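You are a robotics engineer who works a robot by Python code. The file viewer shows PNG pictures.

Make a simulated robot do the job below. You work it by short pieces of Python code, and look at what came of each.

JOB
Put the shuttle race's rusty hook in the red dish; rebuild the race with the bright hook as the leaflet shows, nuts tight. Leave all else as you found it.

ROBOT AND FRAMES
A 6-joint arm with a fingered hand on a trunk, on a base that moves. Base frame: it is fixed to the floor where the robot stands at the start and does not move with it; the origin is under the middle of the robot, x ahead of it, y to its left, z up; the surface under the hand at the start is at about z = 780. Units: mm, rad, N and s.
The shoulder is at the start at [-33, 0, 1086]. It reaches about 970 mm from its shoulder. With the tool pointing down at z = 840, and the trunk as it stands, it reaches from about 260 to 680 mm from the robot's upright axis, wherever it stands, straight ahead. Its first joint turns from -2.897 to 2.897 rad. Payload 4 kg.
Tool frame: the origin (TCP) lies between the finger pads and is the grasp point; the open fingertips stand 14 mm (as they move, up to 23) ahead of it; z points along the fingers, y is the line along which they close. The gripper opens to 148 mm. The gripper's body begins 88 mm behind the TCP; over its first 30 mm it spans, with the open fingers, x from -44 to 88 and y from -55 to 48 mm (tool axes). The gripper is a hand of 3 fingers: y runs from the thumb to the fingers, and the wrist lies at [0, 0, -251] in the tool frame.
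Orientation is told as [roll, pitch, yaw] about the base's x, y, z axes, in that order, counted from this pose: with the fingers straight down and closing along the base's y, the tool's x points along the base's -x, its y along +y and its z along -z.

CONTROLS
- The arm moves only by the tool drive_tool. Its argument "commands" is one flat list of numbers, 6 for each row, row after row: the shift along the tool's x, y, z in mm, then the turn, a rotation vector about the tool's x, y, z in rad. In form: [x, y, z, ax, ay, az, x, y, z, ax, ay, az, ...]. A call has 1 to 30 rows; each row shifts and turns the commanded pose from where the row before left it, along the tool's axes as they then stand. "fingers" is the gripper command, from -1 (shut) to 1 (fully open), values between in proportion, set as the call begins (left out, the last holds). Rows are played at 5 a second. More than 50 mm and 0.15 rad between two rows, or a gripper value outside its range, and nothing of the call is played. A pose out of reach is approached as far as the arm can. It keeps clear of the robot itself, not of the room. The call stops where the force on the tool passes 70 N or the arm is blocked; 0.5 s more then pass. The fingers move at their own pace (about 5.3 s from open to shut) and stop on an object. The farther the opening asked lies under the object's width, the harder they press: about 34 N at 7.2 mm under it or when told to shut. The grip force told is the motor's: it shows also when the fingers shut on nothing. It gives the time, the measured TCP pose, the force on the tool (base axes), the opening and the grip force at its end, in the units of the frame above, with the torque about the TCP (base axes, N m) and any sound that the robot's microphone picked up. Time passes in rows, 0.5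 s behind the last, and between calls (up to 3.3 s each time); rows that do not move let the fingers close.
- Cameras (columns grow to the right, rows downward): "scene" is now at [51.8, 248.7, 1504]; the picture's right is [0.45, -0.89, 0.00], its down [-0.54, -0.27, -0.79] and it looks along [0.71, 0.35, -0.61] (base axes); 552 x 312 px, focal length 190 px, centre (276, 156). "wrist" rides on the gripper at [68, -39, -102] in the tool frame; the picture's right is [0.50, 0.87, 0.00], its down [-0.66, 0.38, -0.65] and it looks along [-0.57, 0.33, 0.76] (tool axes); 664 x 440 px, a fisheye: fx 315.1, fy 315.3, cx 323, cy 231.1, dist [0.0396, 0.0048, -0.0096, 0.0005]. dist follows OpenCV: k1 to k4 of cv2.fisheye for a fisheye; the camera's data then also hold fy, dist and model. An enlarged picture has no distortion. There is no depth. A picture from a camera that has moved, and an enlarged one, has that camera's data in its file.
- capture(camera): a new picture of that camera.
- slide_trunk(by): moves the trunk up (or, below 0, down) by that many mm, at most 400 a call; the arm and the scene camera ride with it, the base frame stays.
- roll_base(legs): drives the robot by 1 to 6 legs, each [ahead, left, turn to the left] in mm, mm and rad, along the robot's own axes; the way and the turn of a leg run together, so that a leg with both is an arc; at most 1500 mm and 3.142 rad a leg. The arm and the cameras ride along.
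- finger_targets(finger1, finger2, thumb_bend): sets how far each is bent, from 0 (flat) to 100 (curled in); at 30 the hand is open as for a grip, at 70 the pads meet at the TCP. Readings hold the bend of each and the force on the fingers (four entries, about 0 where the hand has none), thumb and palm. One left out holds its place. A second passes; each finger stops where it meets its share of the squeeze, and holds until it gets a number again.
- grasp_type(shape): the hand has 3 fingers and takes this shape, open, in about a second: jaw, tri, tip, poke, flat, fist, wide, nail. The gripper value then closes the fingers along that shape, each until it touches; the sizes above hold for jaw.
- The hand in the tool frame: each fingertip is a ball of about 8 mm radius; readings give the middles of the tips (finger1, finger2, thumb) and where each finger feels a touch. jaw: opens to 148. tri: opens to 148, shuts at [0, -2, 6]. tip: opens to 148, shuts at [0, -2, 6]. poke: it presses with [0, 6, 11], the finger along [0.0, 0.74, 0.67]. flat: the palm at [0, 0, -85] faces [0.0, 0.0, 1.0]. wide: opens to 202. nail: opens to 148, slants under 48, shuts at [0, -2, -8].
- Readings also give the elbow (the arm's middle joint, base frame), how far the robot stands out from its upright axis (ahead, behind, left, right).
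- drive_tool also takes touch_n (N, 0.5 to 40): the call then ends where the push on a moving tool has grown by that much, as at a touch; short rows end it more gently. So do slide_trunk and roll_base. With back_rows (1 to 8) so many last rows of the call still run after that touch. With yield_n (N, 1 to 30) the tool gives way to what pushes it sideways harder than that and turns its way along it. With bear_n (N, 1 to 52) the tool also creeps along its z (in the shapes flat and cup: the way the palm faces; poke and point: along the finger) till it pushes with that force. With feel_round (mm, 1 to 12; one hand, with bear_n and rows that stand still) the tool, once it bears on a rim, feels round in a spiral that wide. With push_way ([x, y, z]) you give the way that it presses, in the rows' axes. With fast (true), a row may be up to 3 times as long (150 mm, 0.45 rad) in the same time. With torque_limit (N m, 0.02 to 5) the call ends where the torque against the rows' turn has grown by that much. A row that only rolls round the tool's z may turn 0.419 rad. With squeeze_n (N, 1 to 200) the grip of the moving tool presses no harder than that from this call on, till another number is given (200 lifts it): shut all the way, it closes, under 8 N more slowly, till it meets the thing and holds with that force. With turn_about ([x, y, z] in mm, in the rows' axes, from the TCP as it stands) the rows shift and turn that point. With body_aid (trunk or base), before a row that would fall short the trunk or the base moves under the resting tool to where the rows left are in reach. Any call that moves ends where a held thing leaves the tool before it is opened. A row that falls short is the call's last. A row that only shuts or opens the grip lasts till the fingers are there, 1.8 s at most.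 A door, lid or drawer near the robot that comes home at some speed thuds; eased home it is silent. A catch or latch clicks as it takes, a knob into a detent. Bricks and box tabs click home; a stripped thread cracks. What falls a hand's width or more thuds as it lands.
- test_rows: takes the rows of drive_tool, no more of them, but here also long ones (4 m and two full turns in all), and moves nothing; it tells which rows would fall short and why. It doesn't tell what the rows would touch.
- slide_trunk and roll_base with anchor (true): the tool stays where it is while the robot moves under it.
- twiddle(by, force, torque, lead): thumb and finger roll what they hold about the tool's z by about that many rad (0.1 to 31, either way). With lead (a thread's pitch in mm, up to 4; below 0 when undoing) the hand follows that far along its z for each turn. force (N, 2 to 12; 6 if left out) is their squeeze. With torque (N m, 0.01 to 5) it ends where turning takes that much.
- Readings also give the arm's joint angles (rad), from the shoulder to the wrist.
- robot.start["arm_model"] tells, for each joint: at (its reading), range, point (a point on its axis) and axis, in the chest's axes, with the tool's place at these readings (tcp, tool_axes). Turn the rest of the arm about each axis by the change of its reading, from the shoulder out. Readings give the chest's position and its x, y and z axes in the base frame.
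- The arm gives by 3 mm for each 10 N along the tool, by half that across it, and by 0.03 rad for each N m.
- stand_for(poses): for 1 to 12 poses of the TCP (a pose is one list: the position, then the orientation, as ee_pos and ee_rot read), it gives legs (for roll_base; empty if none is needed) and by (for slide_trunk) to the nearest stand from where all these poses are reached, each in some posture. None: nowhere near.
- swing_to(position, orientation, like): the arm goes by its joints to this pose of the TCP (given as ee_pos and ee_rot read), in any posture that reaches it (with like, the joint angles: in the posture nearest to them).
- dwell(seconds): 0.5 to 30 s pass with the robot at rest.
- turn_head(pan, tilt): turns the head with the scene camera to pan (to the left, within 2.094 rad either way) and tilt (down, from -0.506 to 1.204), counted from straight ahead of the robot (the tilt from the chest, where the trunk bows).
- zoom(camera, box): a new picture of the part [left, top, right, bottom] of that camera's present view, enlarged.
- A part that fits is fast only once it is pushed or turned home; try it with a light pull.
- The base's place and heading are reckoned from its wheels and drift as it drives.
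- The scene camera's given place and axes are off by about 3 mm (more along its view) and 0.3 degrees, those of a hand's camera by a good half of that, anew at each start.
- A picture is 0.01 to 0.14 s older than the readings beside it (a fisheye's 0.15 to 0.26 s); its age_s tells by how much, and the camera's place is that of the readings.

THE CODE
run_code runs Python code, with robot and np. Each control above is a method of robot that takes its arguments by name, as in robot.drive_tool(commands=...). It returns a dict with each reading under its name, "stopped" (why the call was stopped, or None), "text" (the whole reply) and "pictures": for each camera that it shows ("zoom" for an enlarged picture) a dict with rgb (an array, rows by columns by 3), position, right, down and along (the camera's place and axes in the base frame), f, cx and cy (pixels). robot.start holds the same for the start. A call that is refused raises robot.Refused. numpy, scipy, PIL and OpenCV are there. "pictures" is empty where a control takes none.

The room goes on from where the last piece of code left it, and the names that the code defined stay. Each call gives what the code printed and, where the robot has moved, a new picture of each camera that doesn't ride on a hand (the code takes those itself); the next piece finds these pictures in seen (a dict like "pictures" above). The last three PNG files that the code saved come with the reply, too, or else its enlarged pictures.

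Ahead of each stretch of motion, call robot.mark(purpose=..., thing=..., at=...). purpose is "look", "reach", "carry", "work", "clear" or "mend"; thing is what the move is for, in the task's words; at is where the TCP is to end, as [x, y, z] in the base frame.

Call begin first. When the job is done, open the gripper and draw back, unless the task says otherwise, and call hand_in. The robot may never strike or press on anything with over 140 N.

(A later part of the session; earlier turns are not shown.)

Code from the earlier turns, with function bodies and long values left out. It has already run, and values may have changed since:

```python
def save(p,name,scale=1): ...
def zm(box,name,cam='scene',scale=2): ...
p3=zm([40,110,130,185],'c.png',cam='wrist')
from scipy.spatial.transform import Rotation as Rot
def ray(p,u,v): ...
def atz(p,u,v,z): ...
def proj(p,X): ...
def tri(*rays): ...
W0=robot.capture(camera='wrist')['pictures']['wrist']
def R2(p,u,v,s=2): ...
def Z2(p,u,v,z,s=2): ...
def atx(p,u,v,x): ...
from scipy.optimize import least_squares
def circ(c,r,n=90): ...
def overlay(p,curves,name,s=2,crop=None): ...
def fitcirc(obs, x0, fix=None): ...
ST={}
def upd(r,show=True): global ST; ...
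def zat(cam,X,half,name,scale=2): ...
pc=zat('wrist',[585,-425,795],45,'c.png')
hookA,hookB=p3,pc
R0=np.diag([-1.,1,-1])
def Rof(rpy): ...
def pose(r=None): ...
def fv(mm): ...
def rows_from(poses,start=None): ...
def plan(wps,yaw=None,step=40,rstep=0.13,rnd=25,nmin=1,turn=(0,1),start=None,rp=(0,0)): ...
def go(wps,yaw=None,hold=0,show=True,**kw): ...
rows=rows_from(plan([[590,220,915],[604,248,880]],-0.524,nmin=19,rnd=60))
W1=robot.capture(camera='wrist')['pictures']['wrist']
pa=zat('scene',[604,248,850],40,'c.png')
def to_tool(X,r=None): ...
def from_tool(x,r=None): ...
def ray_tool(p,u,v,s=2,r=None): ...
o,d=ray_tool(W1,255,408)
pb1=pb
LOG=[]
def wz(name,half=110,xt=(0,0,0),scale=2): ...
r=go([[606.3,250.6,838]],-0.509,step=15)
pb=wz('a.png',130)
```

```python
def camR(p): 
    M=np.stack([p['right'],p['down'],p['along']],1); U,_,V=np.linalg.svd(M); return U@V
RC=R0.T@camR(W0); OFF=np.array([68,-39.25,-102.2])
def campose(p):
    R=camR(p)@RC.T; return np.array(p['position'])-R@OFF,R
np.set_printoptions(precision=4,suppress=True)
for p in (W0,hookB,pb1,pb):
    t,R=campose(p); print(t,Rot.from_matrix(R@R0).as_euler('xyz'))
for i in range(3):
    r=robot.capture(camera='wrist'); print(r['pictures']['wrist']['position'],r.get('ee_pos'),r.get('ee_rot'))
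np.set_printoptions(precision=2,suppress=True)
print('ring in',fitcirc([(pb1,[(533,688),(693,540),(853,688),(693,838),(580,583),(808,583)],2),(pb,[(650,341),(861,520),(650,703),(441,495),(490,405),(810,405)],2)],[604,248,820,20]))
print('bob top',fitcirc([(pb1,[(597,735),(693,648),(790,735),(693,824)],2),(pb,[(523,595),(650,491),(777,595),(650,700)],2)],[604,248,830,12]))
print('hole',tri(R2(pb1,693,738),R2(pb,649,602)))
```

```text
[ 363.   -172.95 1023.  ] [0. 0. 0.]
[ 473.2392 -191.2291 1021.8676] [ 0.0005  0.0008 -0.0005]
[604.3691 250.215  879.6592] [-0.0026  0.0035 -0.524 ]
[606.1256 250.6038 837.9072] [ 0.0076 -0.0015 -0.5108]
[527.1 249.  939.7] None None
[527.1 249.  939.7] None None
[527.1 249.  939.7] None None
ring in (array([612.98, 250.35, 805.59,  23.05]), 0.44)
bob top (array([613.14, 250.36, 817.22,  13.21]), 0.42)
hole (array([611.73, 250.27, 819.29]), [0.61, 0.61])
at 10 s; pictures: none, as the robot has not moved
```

```python
from scipy.ndimage import map_coordinates, gaussian_filter
def edgefit(p,c,r,z,ang=(0,360),w=1.5,sign=0,n=72,chan=None,fixr=False):
    g=np.asarray(p['rgb'],float); g=g.mean(2) if chan is None else g@np.array(chan,float); g=gaussian_filter(g,0.7)
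    angs=np.concatenate([np.linspace(a,b,max(3,int(n*(b-a)/360))) for a,b in np.reshape(ang,(-1,2))])
    pts=[]
    for a in np.radians(angs):
        rr=np.linspace(r-w,r+w,61); X=np.stack([c[0]+rr*np.cos(a),c[1]+rr*np.sin(a),np.full(61,z)],1); q=proj(p,X)
        v=np.gradient(map_coordinates(g,[q[:,1],q[:,0]],order=3)); v=np.abs(v) if sign==0 else sign*v
        i=np.argmax(v[2:-2])+2; pts.append(X[i])
    pts=np.array(pts)
    s=least_squares(lambda x:np.hypot(pts[:,0]-x[0],pts[:,1]-x[1])-(r if fixr else x[2]),[c[0],c[1],r],loss='cauchy',f_scale=0.15)
    return s.x,round(float(np.median(np.abs(s.fun))),2),proj(p,pts)
_,e,q1=edgefit(pb1,[606.9,250.9],21.2,818,sign=1)
x,_=fitcirc([(pb,[(650,341),(861,520),(650,703),(441,495),(490,405),(810,405)],2)],[604,248,818,20],{2:818}); print(x)
_,e2,q2=edgefit(pb,x[:2],x[3],818,ang=(-50,50,100,260),sign=1); print(e,e2)
for z in (805,810,814,818,822): print(z,fitcirc([(pb1,q1,1)],[604,248,z,20],{2:z}),fitcirc([(pb,q2,1)],[604,248,z,20],{2:z}))
print({k:v for k,v in pb.items() if k!='rgb'});print({k:v for k,v in pb1.items() if k!='rgb'})
pb2=wz('a.png',130)
_,e2,q3=edgefit(pb2,x[:2],x[3],818,ang=(-50,50,100,260),sign=1,w=2.5); print(_,e2)
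pa=zat('scene',[604,248,830],30,'c.png')
```

```text
[605.06 249.71 818.    21.07]
0.03 0.02
805 (array([613.29, 250.87, 805.  ,  22.88]), 0.04) (array([613.54, 249.67, 805.  ,  23.45]), 0.04)
810 (array([610.83, 250.85, 810.  ,  22.24]), 0.04) (array([610.33, 249.64, 810.  ,  22.58]), 0.04)
814 (array([608.87, 250.84, 814.  ,  21.72]), 0.04) (array([607.76, 249.62, 814.  ,  21.88]), 0.04)
818 (array([606.9 , 250.83, 818.  ,  21.2 ]), 0.04) (array([605.2 , 249.6 , 818.  ,  21.18]), 0.04)
822 (array([604.94, 250.81, 822.  ,  20.69]), 0.04) (array([602.63, 249.58, 822.  ,  20.49]), 0.04)
{'position': array([527.1, 249. , 939.7]), 'right': array([-0.01,  1.  ,  0.01]), 'down': array([0.75, 0.01, 0.66]), 'along': array([ 0.66,  0.01, -0.75]), 'f': 712.8, 'cx': 329.4, 'cy': 376.0, 'age_s': 0.191}
{'position': array([526.3, 250.3, 982.2]), 'right': array([ 0.,  1., -0.]), 'down': array([0.76, 0.  , 0.65]), 'along': array([ 0.65, -0.  , -0.76]), 'f': 665.6, 'cx': 343.3, 'cy': 521.4, 'age_s': 0.211}
cam in tool [  68.85  -40.04 -102.33]
[605.2  249.6   21.18] 0.03
at 10 s; pictures: a.png, c.png
```

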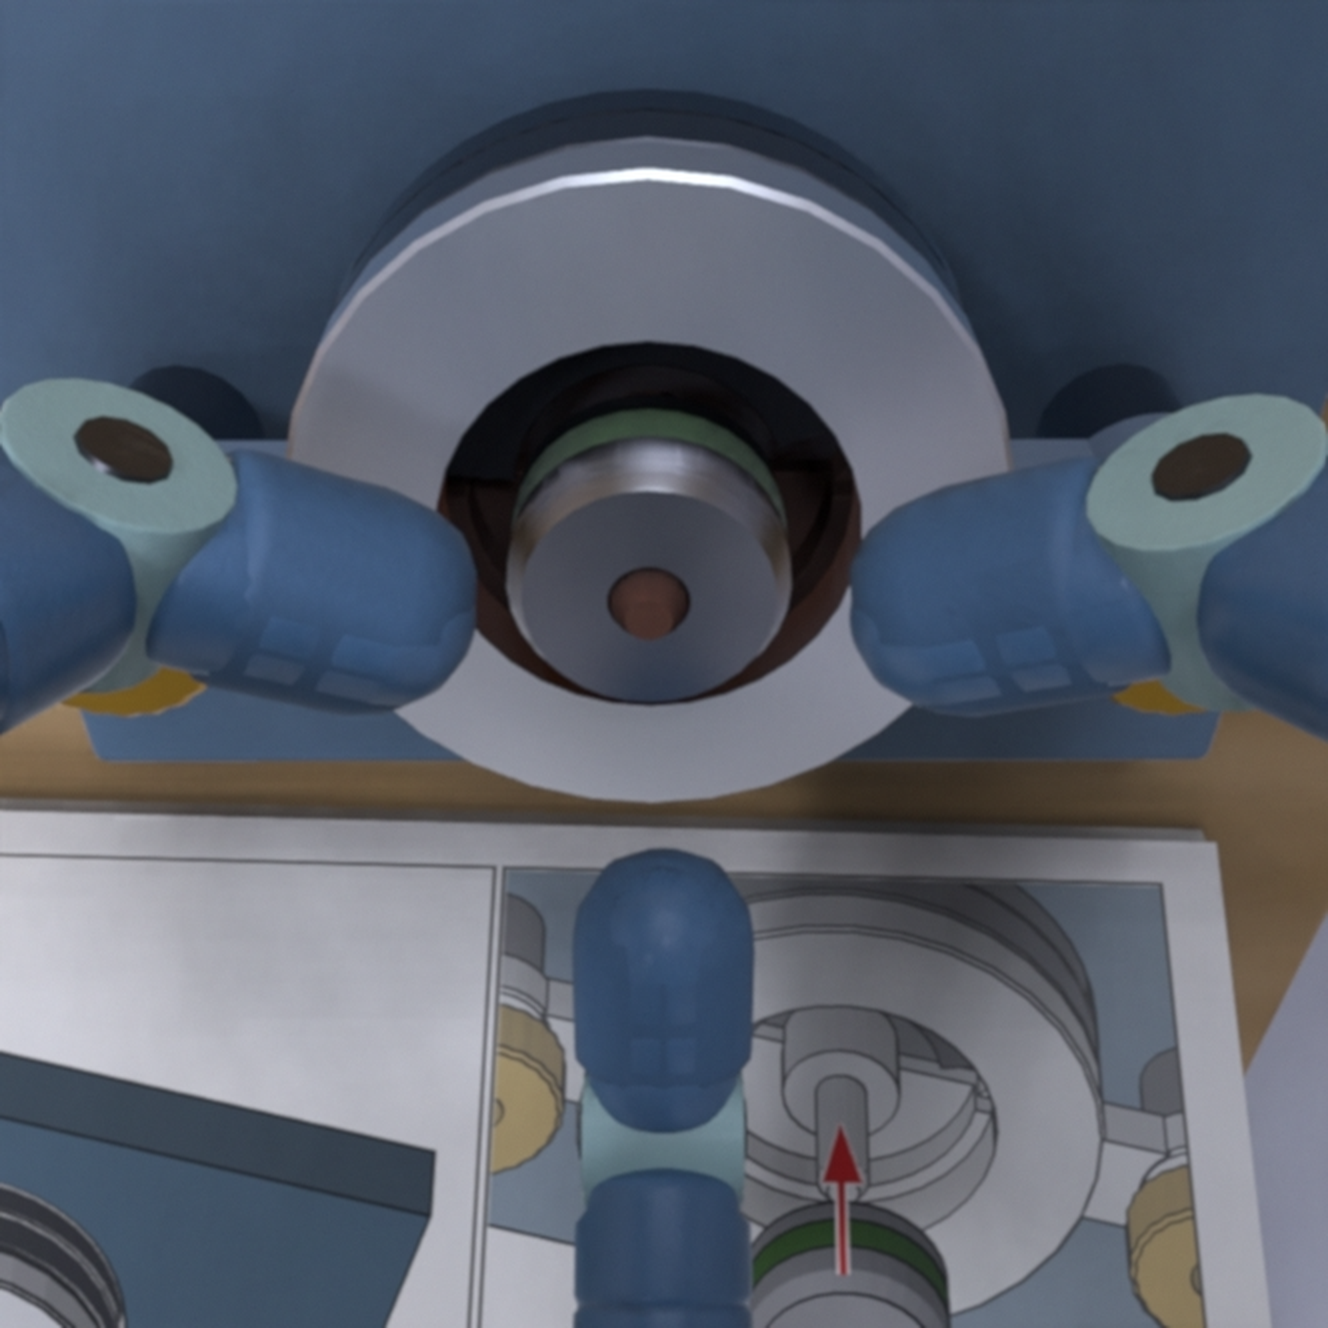

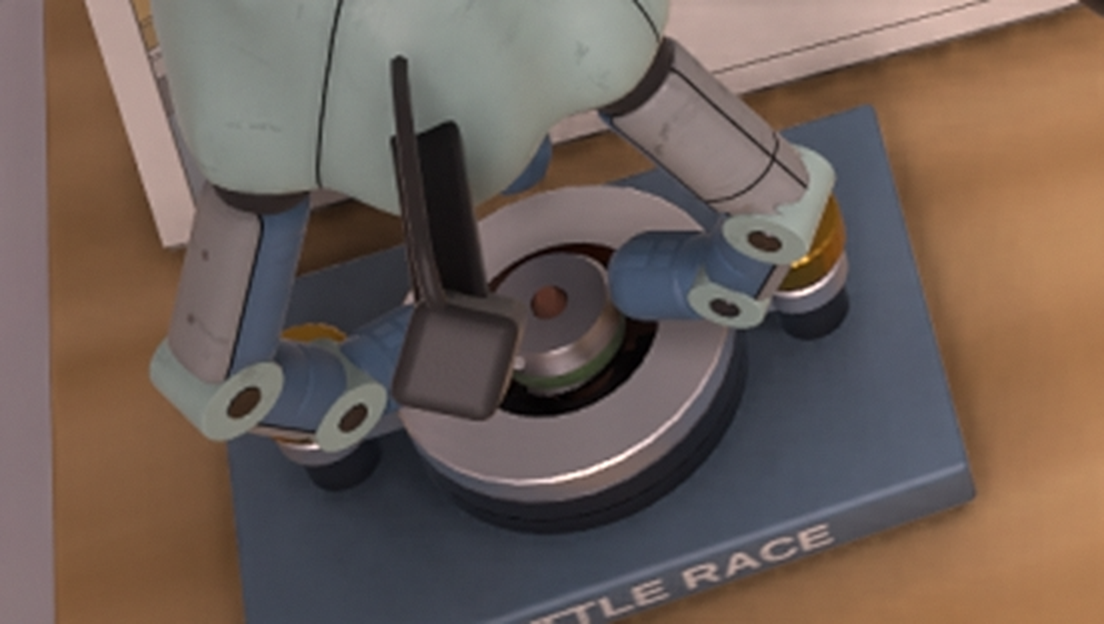

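```python
OFF=np.array([67.8,-39.6,-102.2])
EST=None
def pose(r=None):
    if r is None and EST is not None and EST[0] is ST: return EST[1].copy(),EST[2].copy()
    r=r or ST; return np.array(r['ee_pos'],float),Rof(r['ee_rot'])
def fixp(p):
    global EST
    R=camR(p)@RC.T; t=np.array(p['position'])-R@np.array([68,-39.25,-102.2]); t=(t+np.array(ST['ee_pos']))/2
    EST=(ST,t,R); p=dict(p); p['position']=t+R@OFF; p['tcp']=t; p['R']=R; return p
def wz(name,half=110,xt=(0,0,0),scale=2,at=None):
    p=fixp(zat('wrist',from_tool(xt) if at is None else at,half,name,scale)); LOG.append((ST,p))
    print('tcp est',p['tcp'],np.round(Rot.from_matrix(p['R']@R0).as_euler('xyz'),4).tolist()); return p
def tilt(k=0.5): return tuple(k*Rot.from_matrix(pose()[1]@R0).as_euler('xyz')[:2])
pb=fixp(pb2)
c,e,_=edgefit(pb,[605.8,249.4],21.2,818,ang=(-50,50,100,260),sign=1,w=2); print(c,e,pb['tcp'])
r=go([[c[0],c[1],823]],-0.509,step=8,rp=tilt())
r=upd(robot.drive_tool(commands=[0,0,1,0,0,0]*9,touch_n=2.5)); print(r['fingertips'])
pb=wz('a.png',130)
pa=zat('scene',[604,248,830],30,'c.png')
```

```text
[605.84 249.35  21.19] 0.03 [606.76 250.75 837.9 ]
t 10.4 pos [605.6, 250.1, 822.9] rot [-0.001, -0.003, -0.503] F [0.8, 0.7, 0.3] T [-0.03, 0.02, 0.0] open 37.7 grip 0.0 ff [0.1, 0.1, 0.0, 0.1, 0.0, 0.1] stopped None
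   > joints allow a turn about the tool's z of: [3.491, -2.443]
t 11.7 pos [605.0, 248.5, 820.5] rot [0.001, -0.003, -0.503] F [0.1, -0.7, 1.7] T [0.01, 0.01, -0.01] open 37.8 grip 0.1 ff [0.1, 0.1, 0.0, 0.0, 0.0, 0.1] stopped stopped in row 4: the force on the tool changed by as much as was asked; the commanded pose now lies on the row's line, as far along as the tool got
   > joints allow a turn about the tool's z of: [3.491, -2.443]
   > stopped in row 4: the force on the tool changed by as much as was asked; the commanded pose now lies on the row's line, as far along as the tool got
[[23.5, 13.7, -8.2], [-22.7, 12.8, -7.8], [0.1, -27.1, -7.3]]
tcp est [605.66 248.77 820.12] [-0.001, -0.0041, -0.5041]
at 12 s; pictures: scene, a.png, c.png
```

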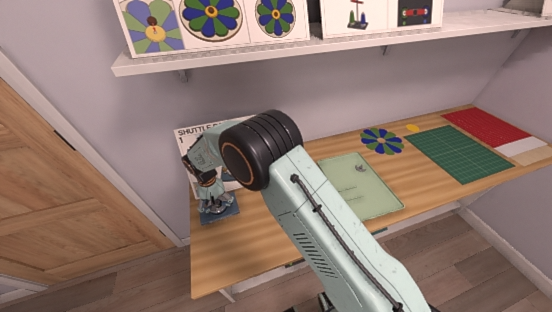

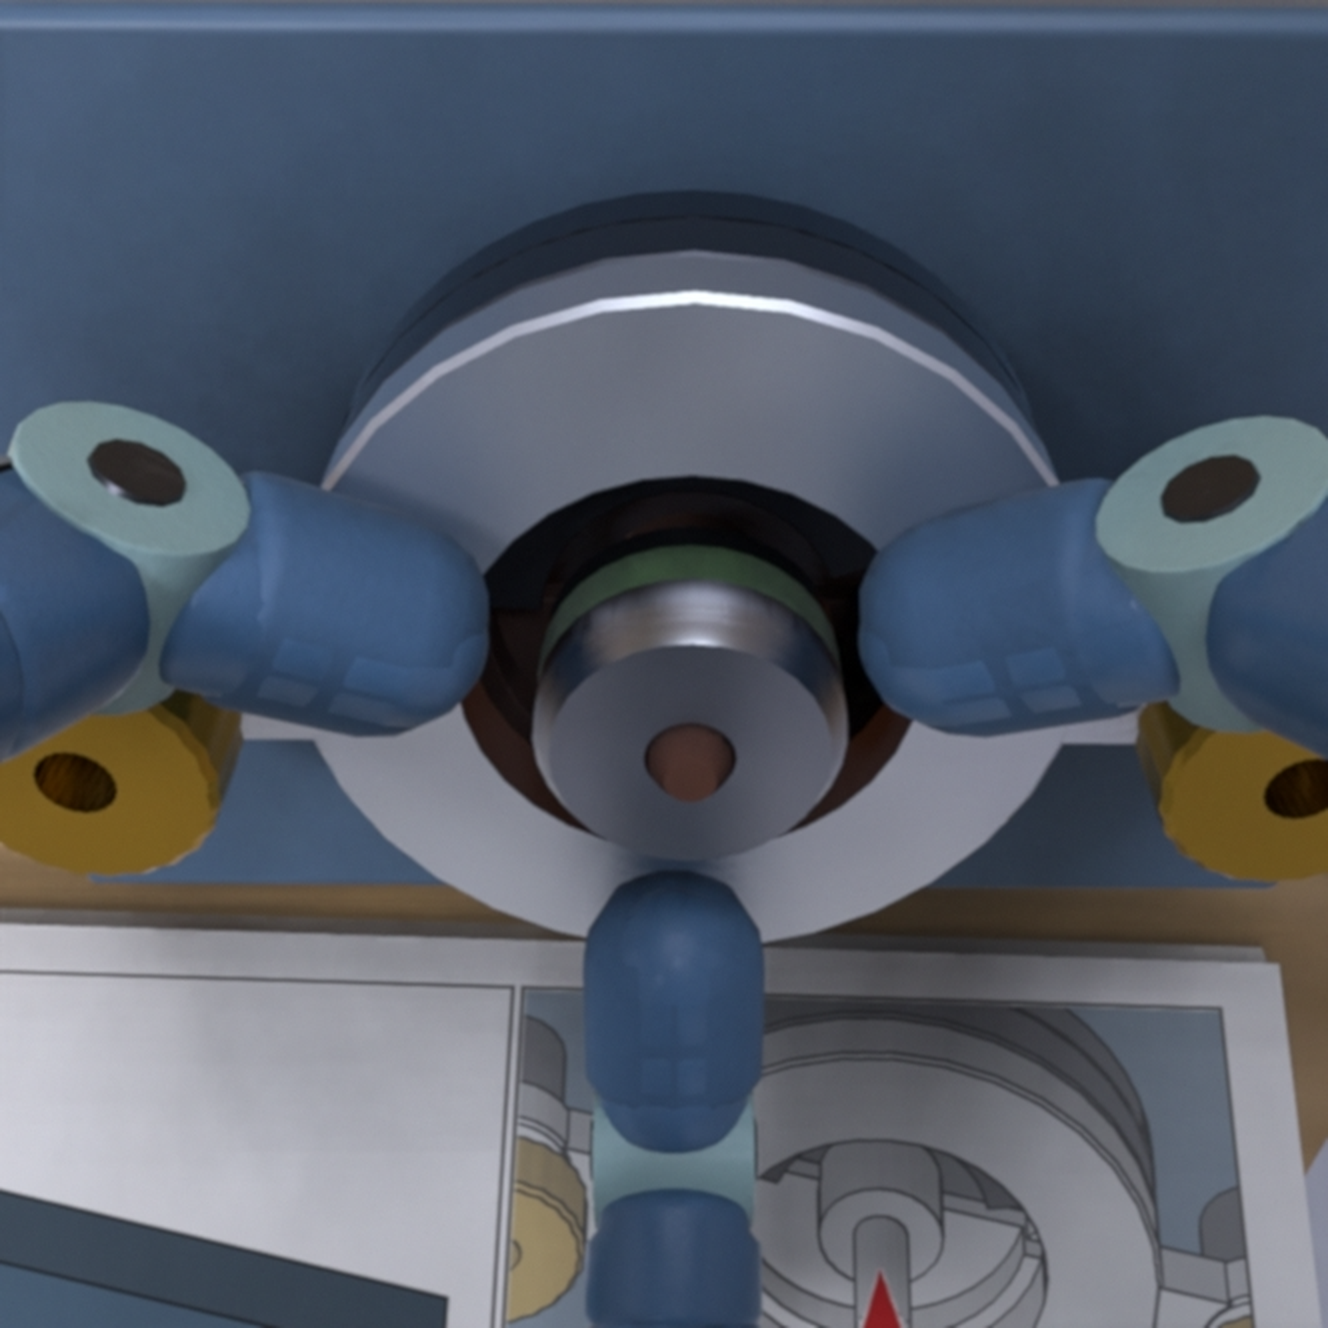

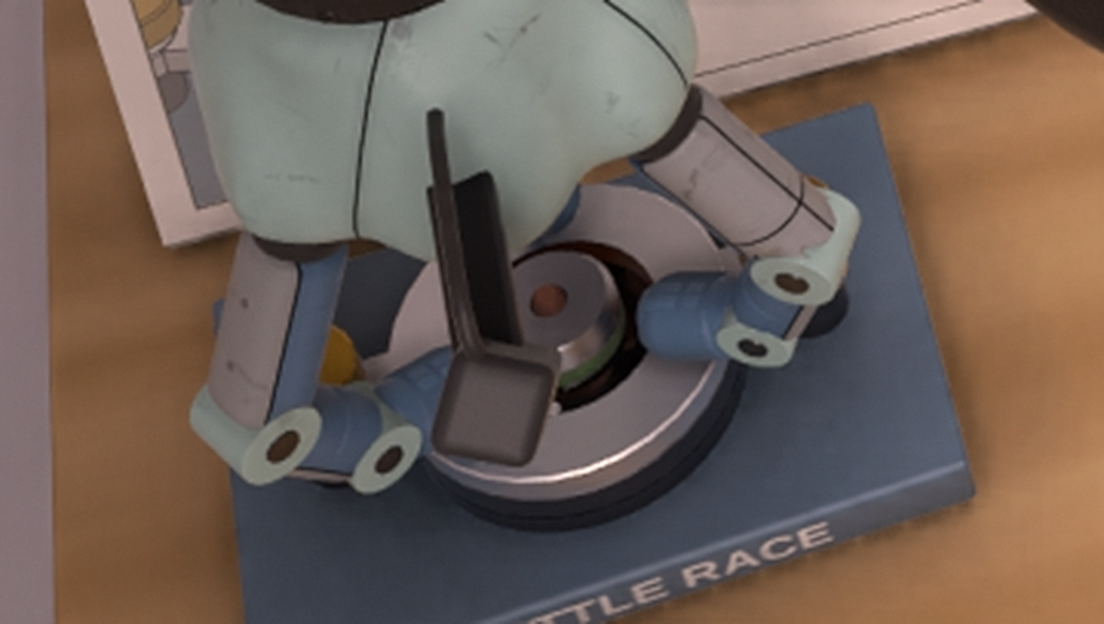

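```python
c,e,q=edgefit(pb,[606,250.3],21.2,818,ang=(30,70,125,235,290,330),sign=1,w=2); print(c,e,pb['tcp'])
print(fitcirc([(pb,q,1)],[606,250,818,21.2],{3:21.2}))
for z in (826,827,828,829,830):
    print(z,fitcirc([(pb,[(548,755),(691,645),(835,755),(691,859)],2)],[604,248,830,12],{2:z}),Z2(pb,690,760,z),'nutR',Z2(pb,75,782,z+4))
print(ST['text'])
```

```text
[606.3 250.   21.4] 0.02 [605.66 248.77 820.12]
(array([605.72, 249.88, 818.8 ,  21.2 ]), 0.26)
826 (array([608.58, 250.23, 826.  ,  12.58]), 0.15) [608.71 250.11 826.  ] nutR [608.98 196.83 830.  ]
827 (array([607.73, 250.2 , 827.  ,  12.45]), 0.15) [607.86 250.08 827.  ] nutR [608.09 197.38 831.  ]
828 (array([606.88, 250.16, 828.  ,  12.32]), 0.14) [607.01 250.05 828.  ] nutR [607.2  197.93 832.  ]
829 (array([606.03, 250.13, 829.  ,  12.19]), 0.14) [606.16 250.01 829.  ] nutR [606.31 198.47 833.  ]
830 (array([605.18, 250.1 , 830.  ,  12.06]), 0.14) [605.31 249.98 830.  ] nutR [605.42 199.02 834.  ]
time: 11.7
ee_pos: [605.0, 248.5, 820.5]
ee_rot: [0.001, -0.003, -0.503]
wrist_force: [0.1, -0.7, 1.7]
ft_torque: [0.01, 0.01, -0.01]
opening: 37.8
grasp_force: 0.1
shape: nail
bend: [64.0, 64.0, 53.0]
finger forces: [0.1, 0.1, 0.0, 0.0, 0.0, 0.1]
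fingertips: [[23.5, 13.7, -8.2], [-22.7, 12.8, -7.8], [0.1, -27.1, -7.3]]
joint angles: [-0.475, 0.763, 0.0, 1.44, -0.108, 0.796, -0.522]
elbow: [366.0, 112.8, 1281.2]
joints allow a turn about the tool's z of: [3.491, -2.443]
trunk travel left (down, up): [-238.0, 79.0]
robot x, y, heading: [108.6, -22.5, -0.001]
stands out: [572.0, 298.0, 356.0, 260.0]
chest position: [47.4, -19.6, 1090.3]
chest axes: [[0.9868, -0.0009, -0.1619], [0.0009, 1.0, 0.0], [0.1619, -0.0002, 0.9868]]
head pan, tilt: [-0.349, 0.798]
stopped in row 4: the force on the tool changed by as much as was asked; the commanded pose now lies on the row's line, as far along as the tool got
at 12 s; pictures: none, as the robot has not moved
```

```python
def rel(d,n=1,hold=0,dyaw=0,show=True,**kw):
    p,R=pose(); dt=R.T@np.array(d,float)/n
    return upd(robot.drive_tool(commands=[float(x) for x in [*dt,0,0,-dyaw/n]]*n+[0.]*6*hold,**kw),show)
r=rel([0,1.1,0],hold=7,fingers=-1,squeeze_n=6,bear_n=3); print(r['fingertips'])
pb=wz('a.png',130)
```

```text
t 13.8 pos [606.7, 249.7, 820.5] rot [0.001, -0.003, -0.503] F [-0.7, 0.2, 1.9] T [0.02, 0.03, 0.04] open 22.5 grip 6.1 ff [6.3, 3.5, 0.0, 0.1, 5.4, 0.0] stopped None
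   > mean force: [-0.25, 0.06, 1.53]
   > touch: [[13.2, 6.4, -5.2], [-9.9, 5.0, -9.8], [0.8, -15.6, -7.5]]
   > joints allow a turn about the tool's z of: [3.491, -2.443]
[[15.5, 9.4, -8.9], [-14.8, 8.6, -9.0], [0.1, -20.5, -8.7]]
tcp est [605.91 249.31 819.95] [0.0002, -0.0014, -0.5036]
at 14 s; pictures: scene, a.png
```

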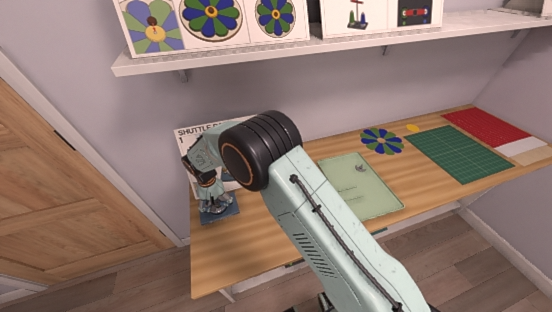

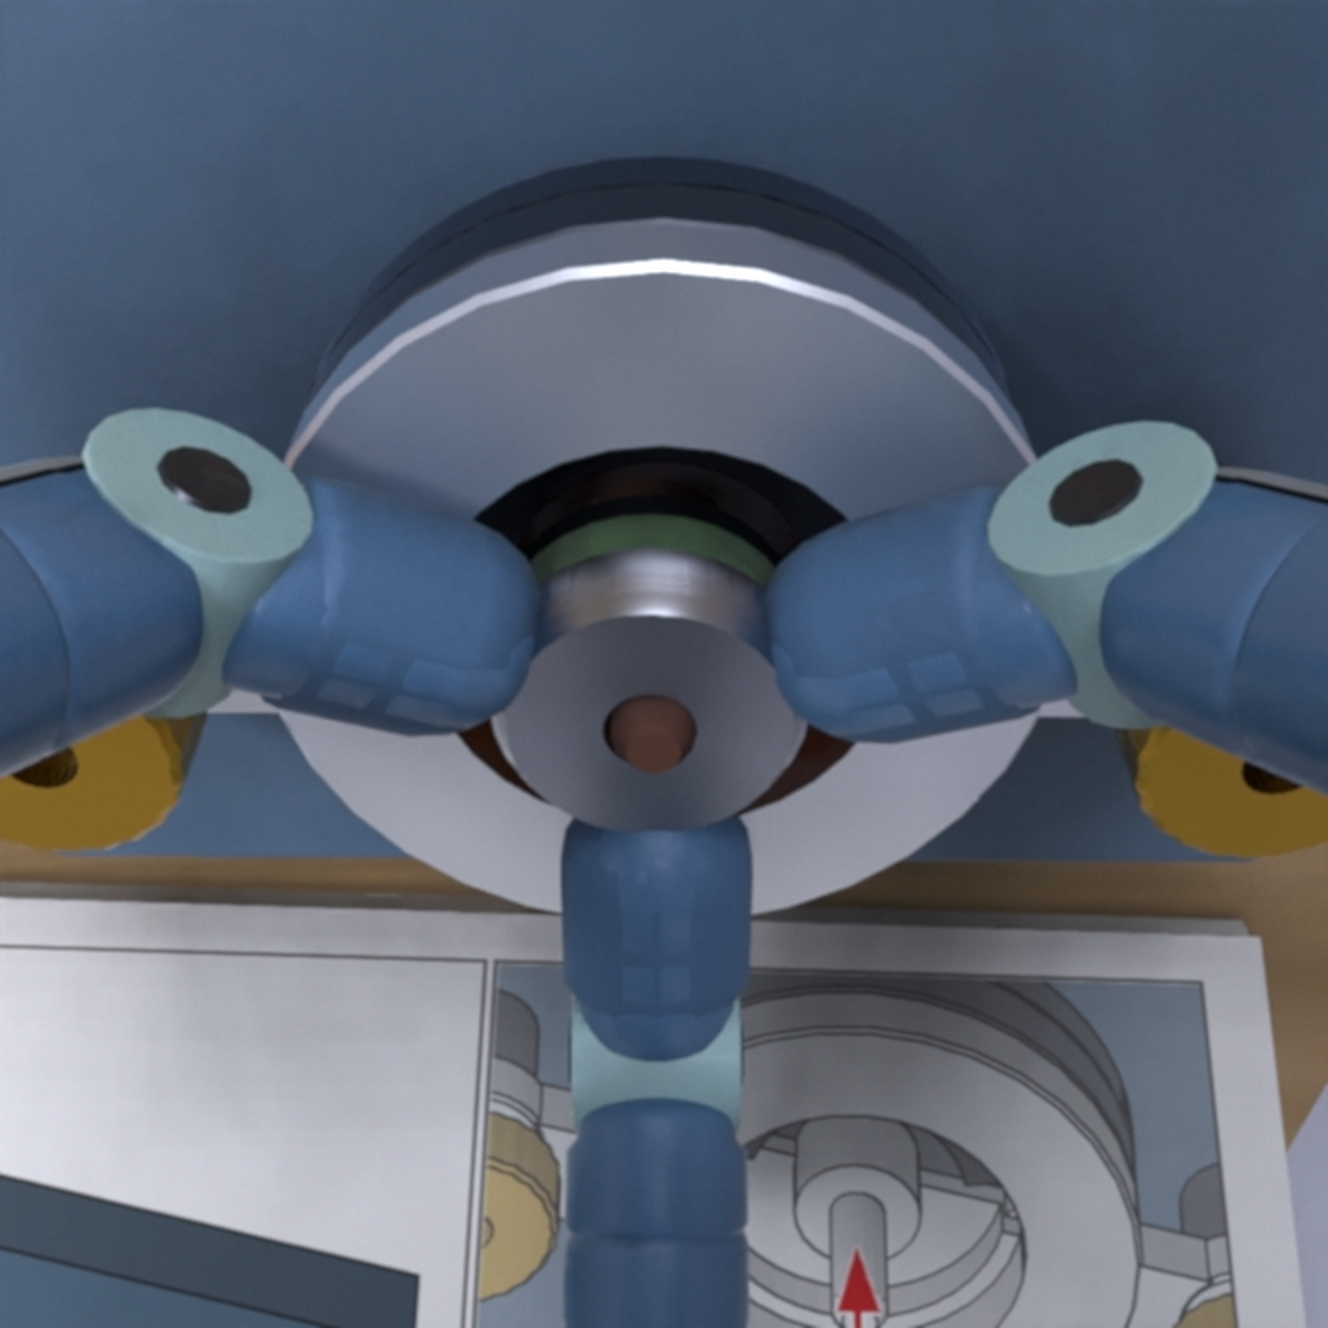

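```python
PB=np.array([500,290.])
robot.mark(purpose='carry',thing='bobbin case',at=[500,290,790])
r=upd(robot.drive_tool(commands=[0,0,-2,0,0,0, 0,0,-4,0,0,0, 0,0,-6,0,0,0, 0,0,-8,0,0,0, 0,0,-8,0,0,0, 0,0,-8,0,0,0, 0,0,-4,0,0,0])); print(r['fingertips'])
pb=wz('a.png',130)
pa=zat('scene',[604,248,850],30,'c.png')
```

```text
t 15.7 pos [604.9, 251.5, 859.3] rot [0.001, -0.003, -0.503] F [0.1, -0.3, 0.7] T [0.01, 0.0, 0.0] open 22.3 grip 4.6 ff [3.8, 2.4, 0.0, 0.0, 3.4, 0.0] stopped None
   > touch: [[12.0, 6.3, -8.1], [-9.2, 5.4, -9.5], [0.5, -15.0, -9.0]]
   > joints allow a turn about the tool's z of: [3.491, -2.443]
[[15.9, 9.3, -8.2], [-14.8, 8.6, -9.0], [0.3, -20.8, -7.7]]
tcp est [605.77 250.51 858.45] [-0.0021, -0.0028, -0.5038]
at 16 s; pictures: scene, a.png, c.png
```

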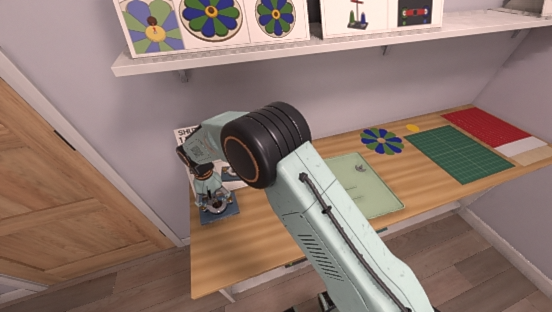

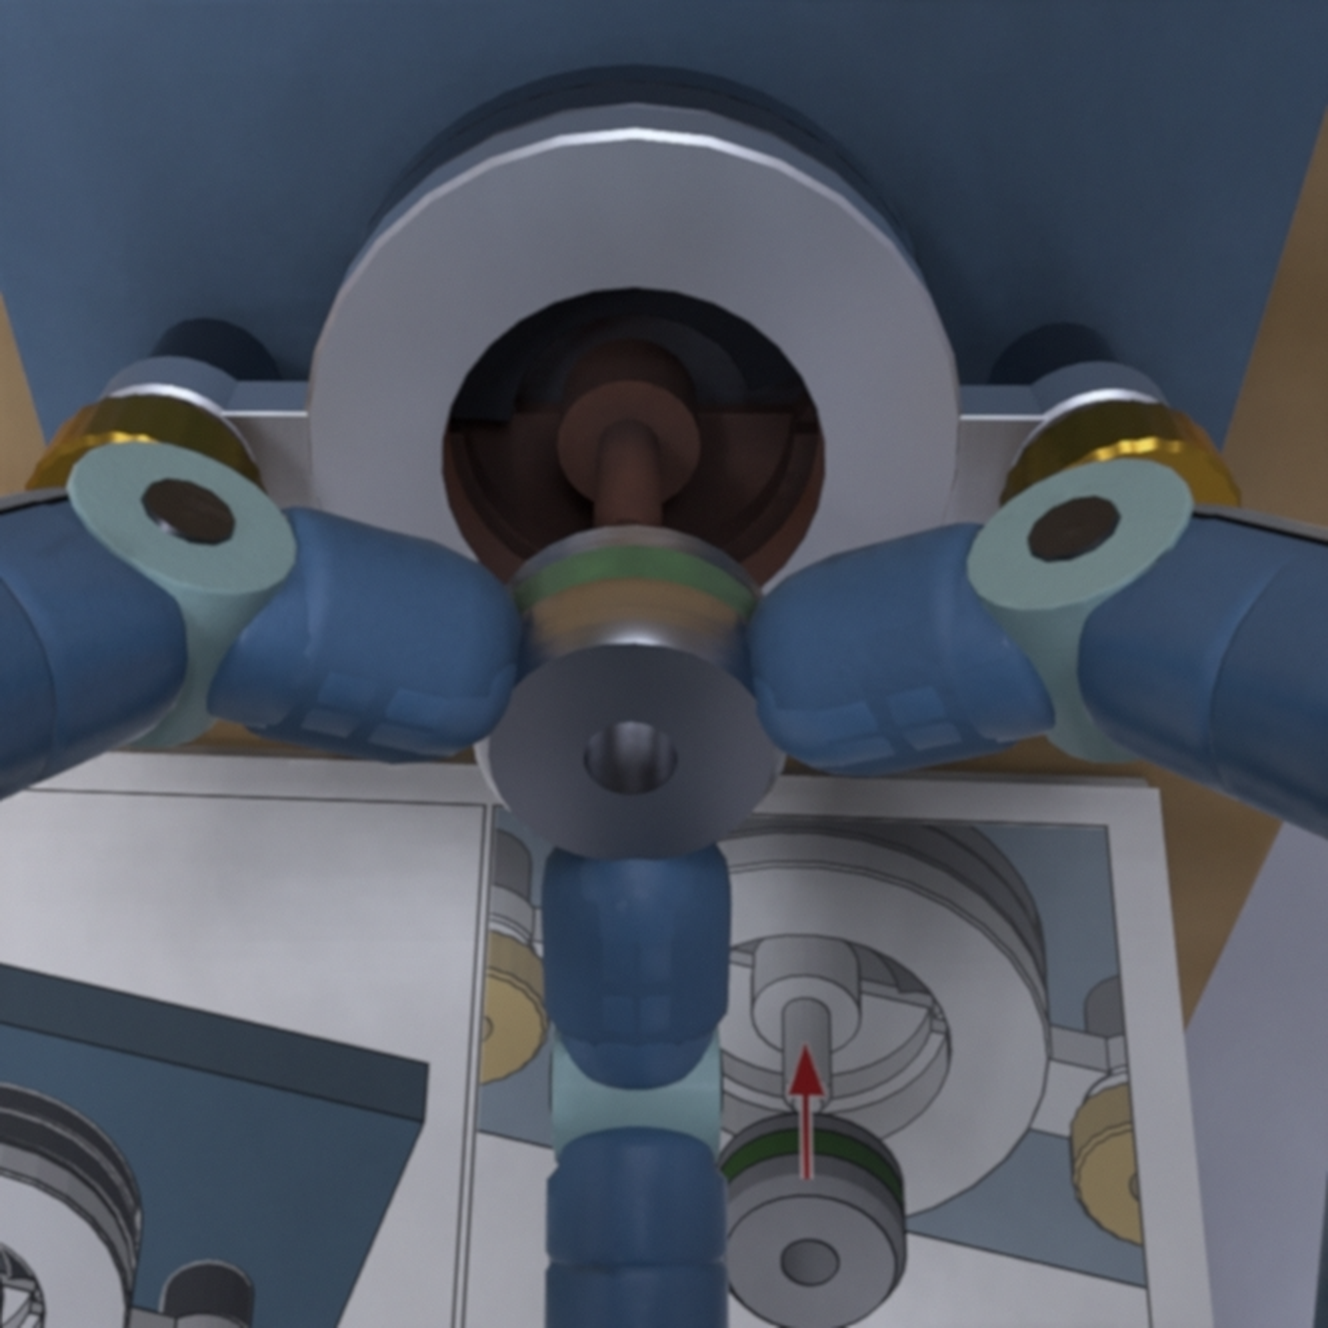

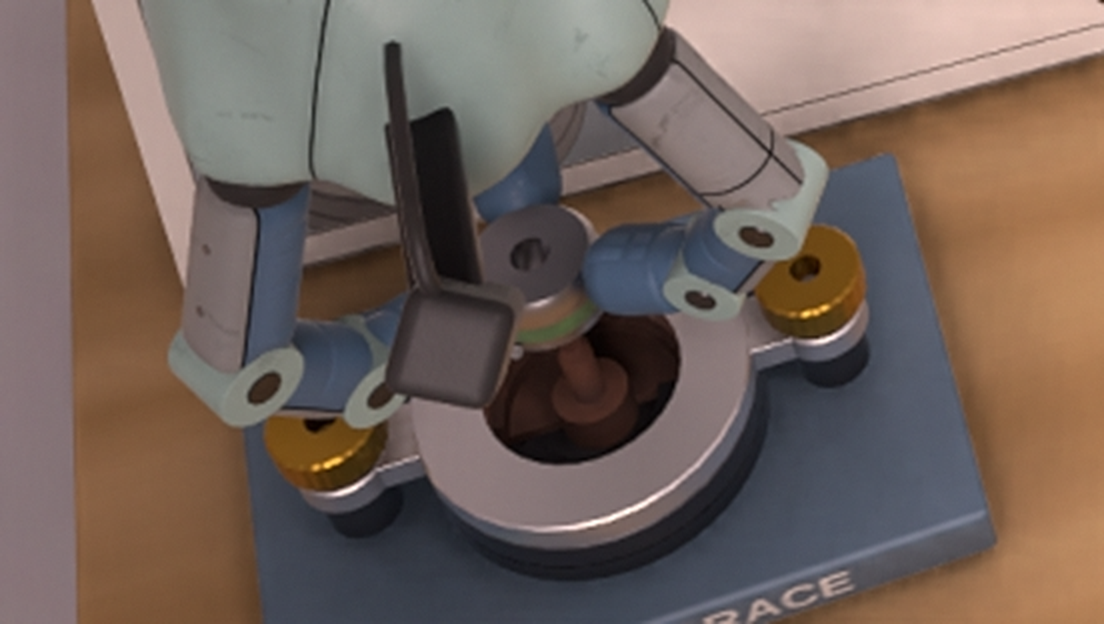

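```python
print('bobbin in tool',to_tool(Z2(pb,630,757,pb['tcp'][2]+9.5)))
x,_=fitcirc([(pb,[(488,755),(632,643),(775,755),(632,858)],2)],[604,248,868,12.12],{3:12.12}); print(x,to_tool(x[:3]))
for h in (14,15,16,17,18): print(h,(proj(pb,[x[0]-13.3,x[1],x[2]-h])+.5)*2)
PB=np.array([430,248.])
robot.mark(purpose='carry',thing='bobbin case',at=[430,248,789])
r=go([[440,248,858],[430,248,796]],-0.505,rnd=50,step=30)
r=upd(robot.drive_tool(commands=[0,0,1.5,0,0,0]*9,touch_n=2.5)); print(r['fingertips'])
pb=wz('a.png',130)
```

```text
bobbin in tool [-0.45 -0.74 -9.5 ]
[605.68 249.79 868.15  12.12] [-0.29 -0.69 -9.69]
14 [[635.55 536.66]]
15 [[635.59 530.58]]
16 [[635.63 524.58]]
17 [[635.66 518.65]]
18 [[635.7 512.8]]
t 18.0 pos [429.7, 246.7, 796.9] rot [-0.002, 0.002, -0.505] F [1.3, 0.0, -1.0] T [0.01, -0.01, 0.02] open 22.7 grip 5.3 ff [4.4, 2.5, 0.0, 0.1, 3.6, 0.0] stopped None
   > touch: [[12.4, 6.4, -7.9], [-9.1, 5.3, -9.3], [1.1, -13.8, -9.0]]
   > joints allow a turn about the tool's z of: [3.142, -2.793]
t 20.5 pos [430.2, 245.6, 783.9] rot [0.0, 0.002, -0.505] F [0.4, 0.1, 0.7] T [0.02, -0.03, 0.02] open 22.2 grip 5.3 ff [5.7, 3.5, 0.1, 0.0, 4.1, 0.0] stopped stopped in row 9: the force on the tool changed by as much as was asked; the commanded pose now lies on the row's line, as far along as the tool got
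   > touch: [[11.6, 4.5, -7.6], [-8.8, 6.4, -8.9], [1.3, -13.4, -9.3]]
   > joints allow a turn about the tool's z of: [3.142, -2.793]
   > stopped in row 9: the force on the tool changed by as much as was asked; the commanded pose now lies on the row's line, as far along as the tool got
[[15.9, 9.3, -8.2], [-14.8, 8.6, -9.0], [0.5, -19.9, -9.2]]
tcp est [430.04 245.84 784.19] [0.002, 0.0013, -0.5027]
at 21 s; pictures: scene, a.png
```

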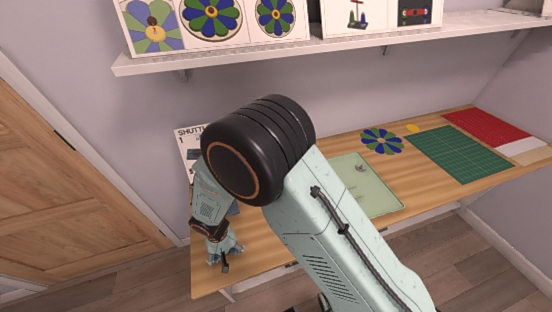

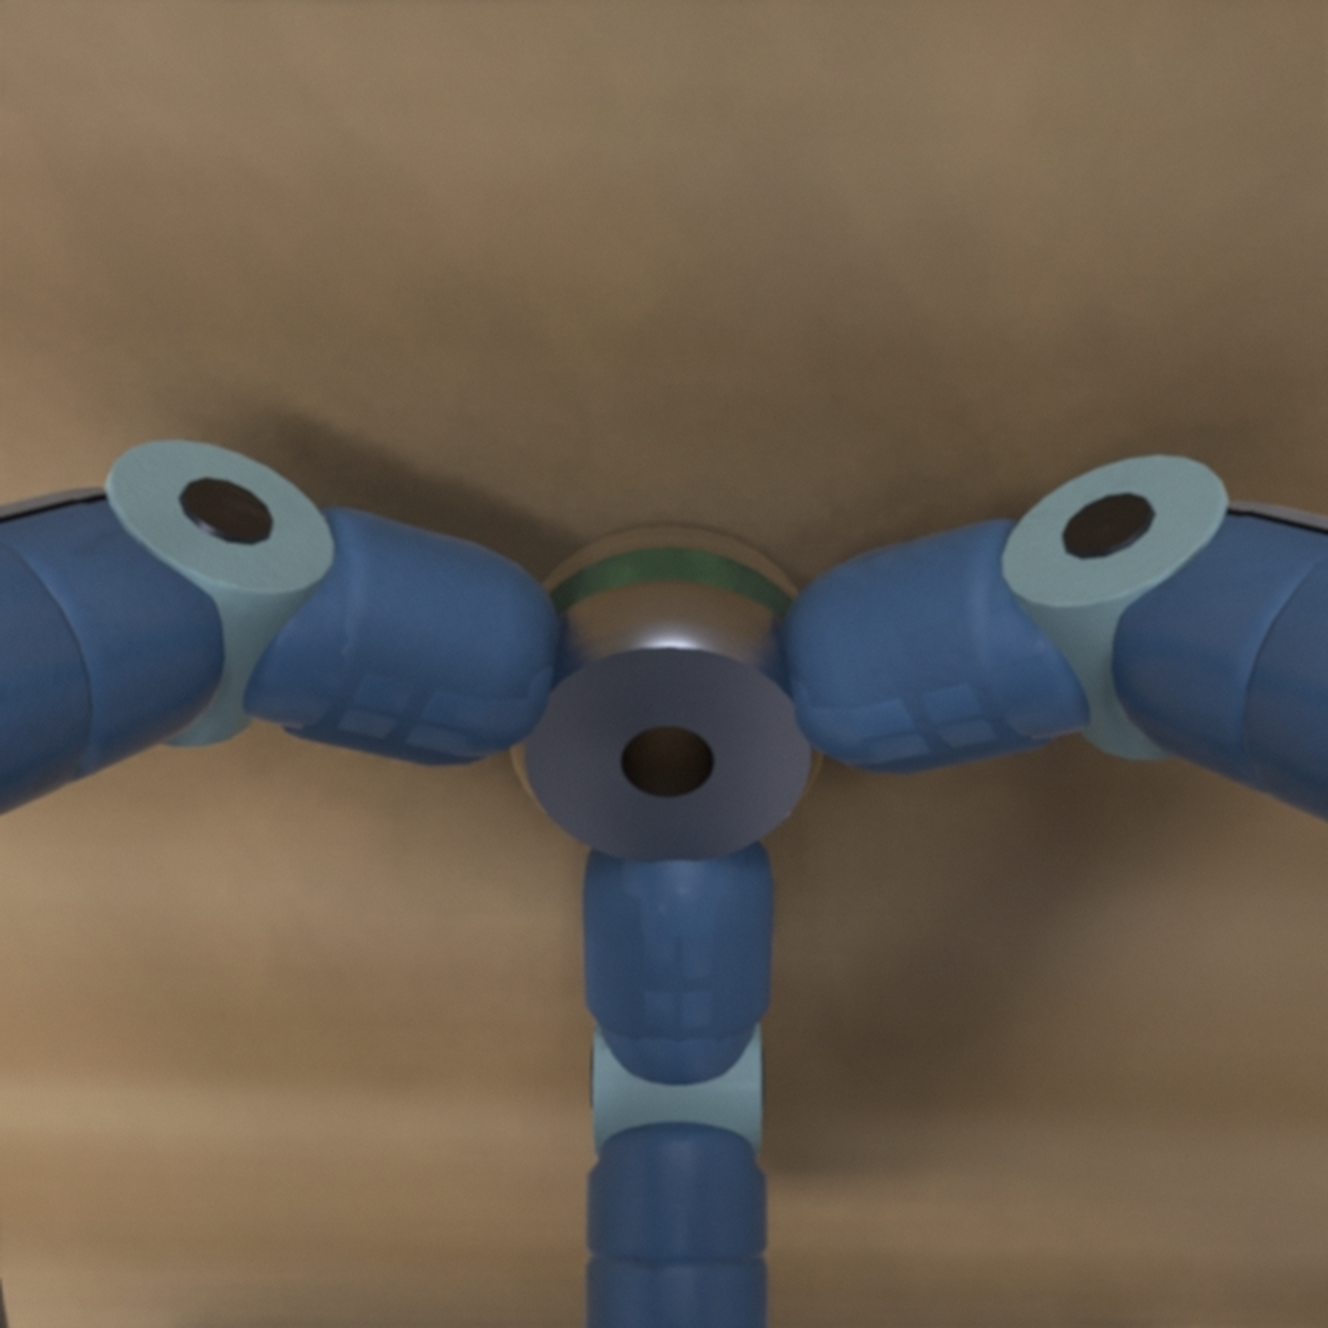

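```python
PB=Z2(pb,667,761,pb['tcp'][2]+9.7); print('bobbin top',PB)
robot.mark(purpose='clear',thing='bobbin case',at=[450,242,850])
r=upd(robot.drive_tool(commands=[0]*6,fingers=fv(36)))
r=go([[430,246,825],[460,238,860]],-0.505,rnd=25,step=25)
robot.mark(purpose='reach',thing='right nut',at=[606,198.5,835.5])
r=upd(robot.grasp_type(shape='tip'))
r=go([[596,201,872],[606.3,198.8,856]],-0.505,rnd=25,nmin=18,fingers=fv(36)); print(r['fingertips'],r['bend'])
pb=wz('a.png',130,xt=(0,0,15))
pa=zat('scene',[604,228,830],30,'c.png')
pc=zat('scene',PB,15,'b.png',1)
```

```text
bobbin top [430.7  245.12 793.89]
t 21.6 pos [430.2, 245.5, 783.5] rot [0.0, 0.002, -0.505] F [0.5, 0.3, 0.3] T [0.0, -0.02, 0.0] open 35.8 grip 0.1 ff [0.0, 0.1, 0.0, 0.1, 0.0, 0.1] stopped None
   > mean force: [0.26, 0.18, 0.58]
   > joints allow a turn about the tool's z of: [3.142, -2.793]
t 23.0 pos [458.5, 239.4, 860.6] rot [0.0, 0.002, -0.505] F [-0.6, -0.5, 0.1] T [0.0, 0.02, 0.0] open 35.7 grip 0.1 ff [0.0, 0.1, 0.0, 0.0, 0.1, 0.0] stopped None
   > joints allow a turn about the tool's z of: [3.316, -2.618]
t 23.9 pos [458.4, 239.5, 860.3] rot [0.0, 0.002, -0.505] F [0.4, -0.5, -0.1] T [-0.01, -0.03, -0.01] open 143.9 grip 0.0 ff [0.0, 0.0, 0.0, 0.0, 0.1, 0.0] stopped None
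t 28.0 pos [607.1, 200.2, 856.1] rot [-0.001, -0.003, -0.505] F [-0.4, 0.5, 0.2] T [0.01, 0.0, -0.04] open 37.1 grip 0.2 ff [0.0, 0.0, 0.1, 0.0, 0.1, 0.0] stopped None
   > joints allow a turn about the tool's z of: [3.491, -2.269]
[[21.8, 12.4, 5.2], [-22.2, 13.1, 6.2], [0.4, -25.8, 6.2]] [61.0, 61.0, 60.0]
tcp est [607.26 200.37 855.82] [0.0001, -0.0035, -0.5044]
at 28 s; pictures: scene, a.png, c.png, b.png
```

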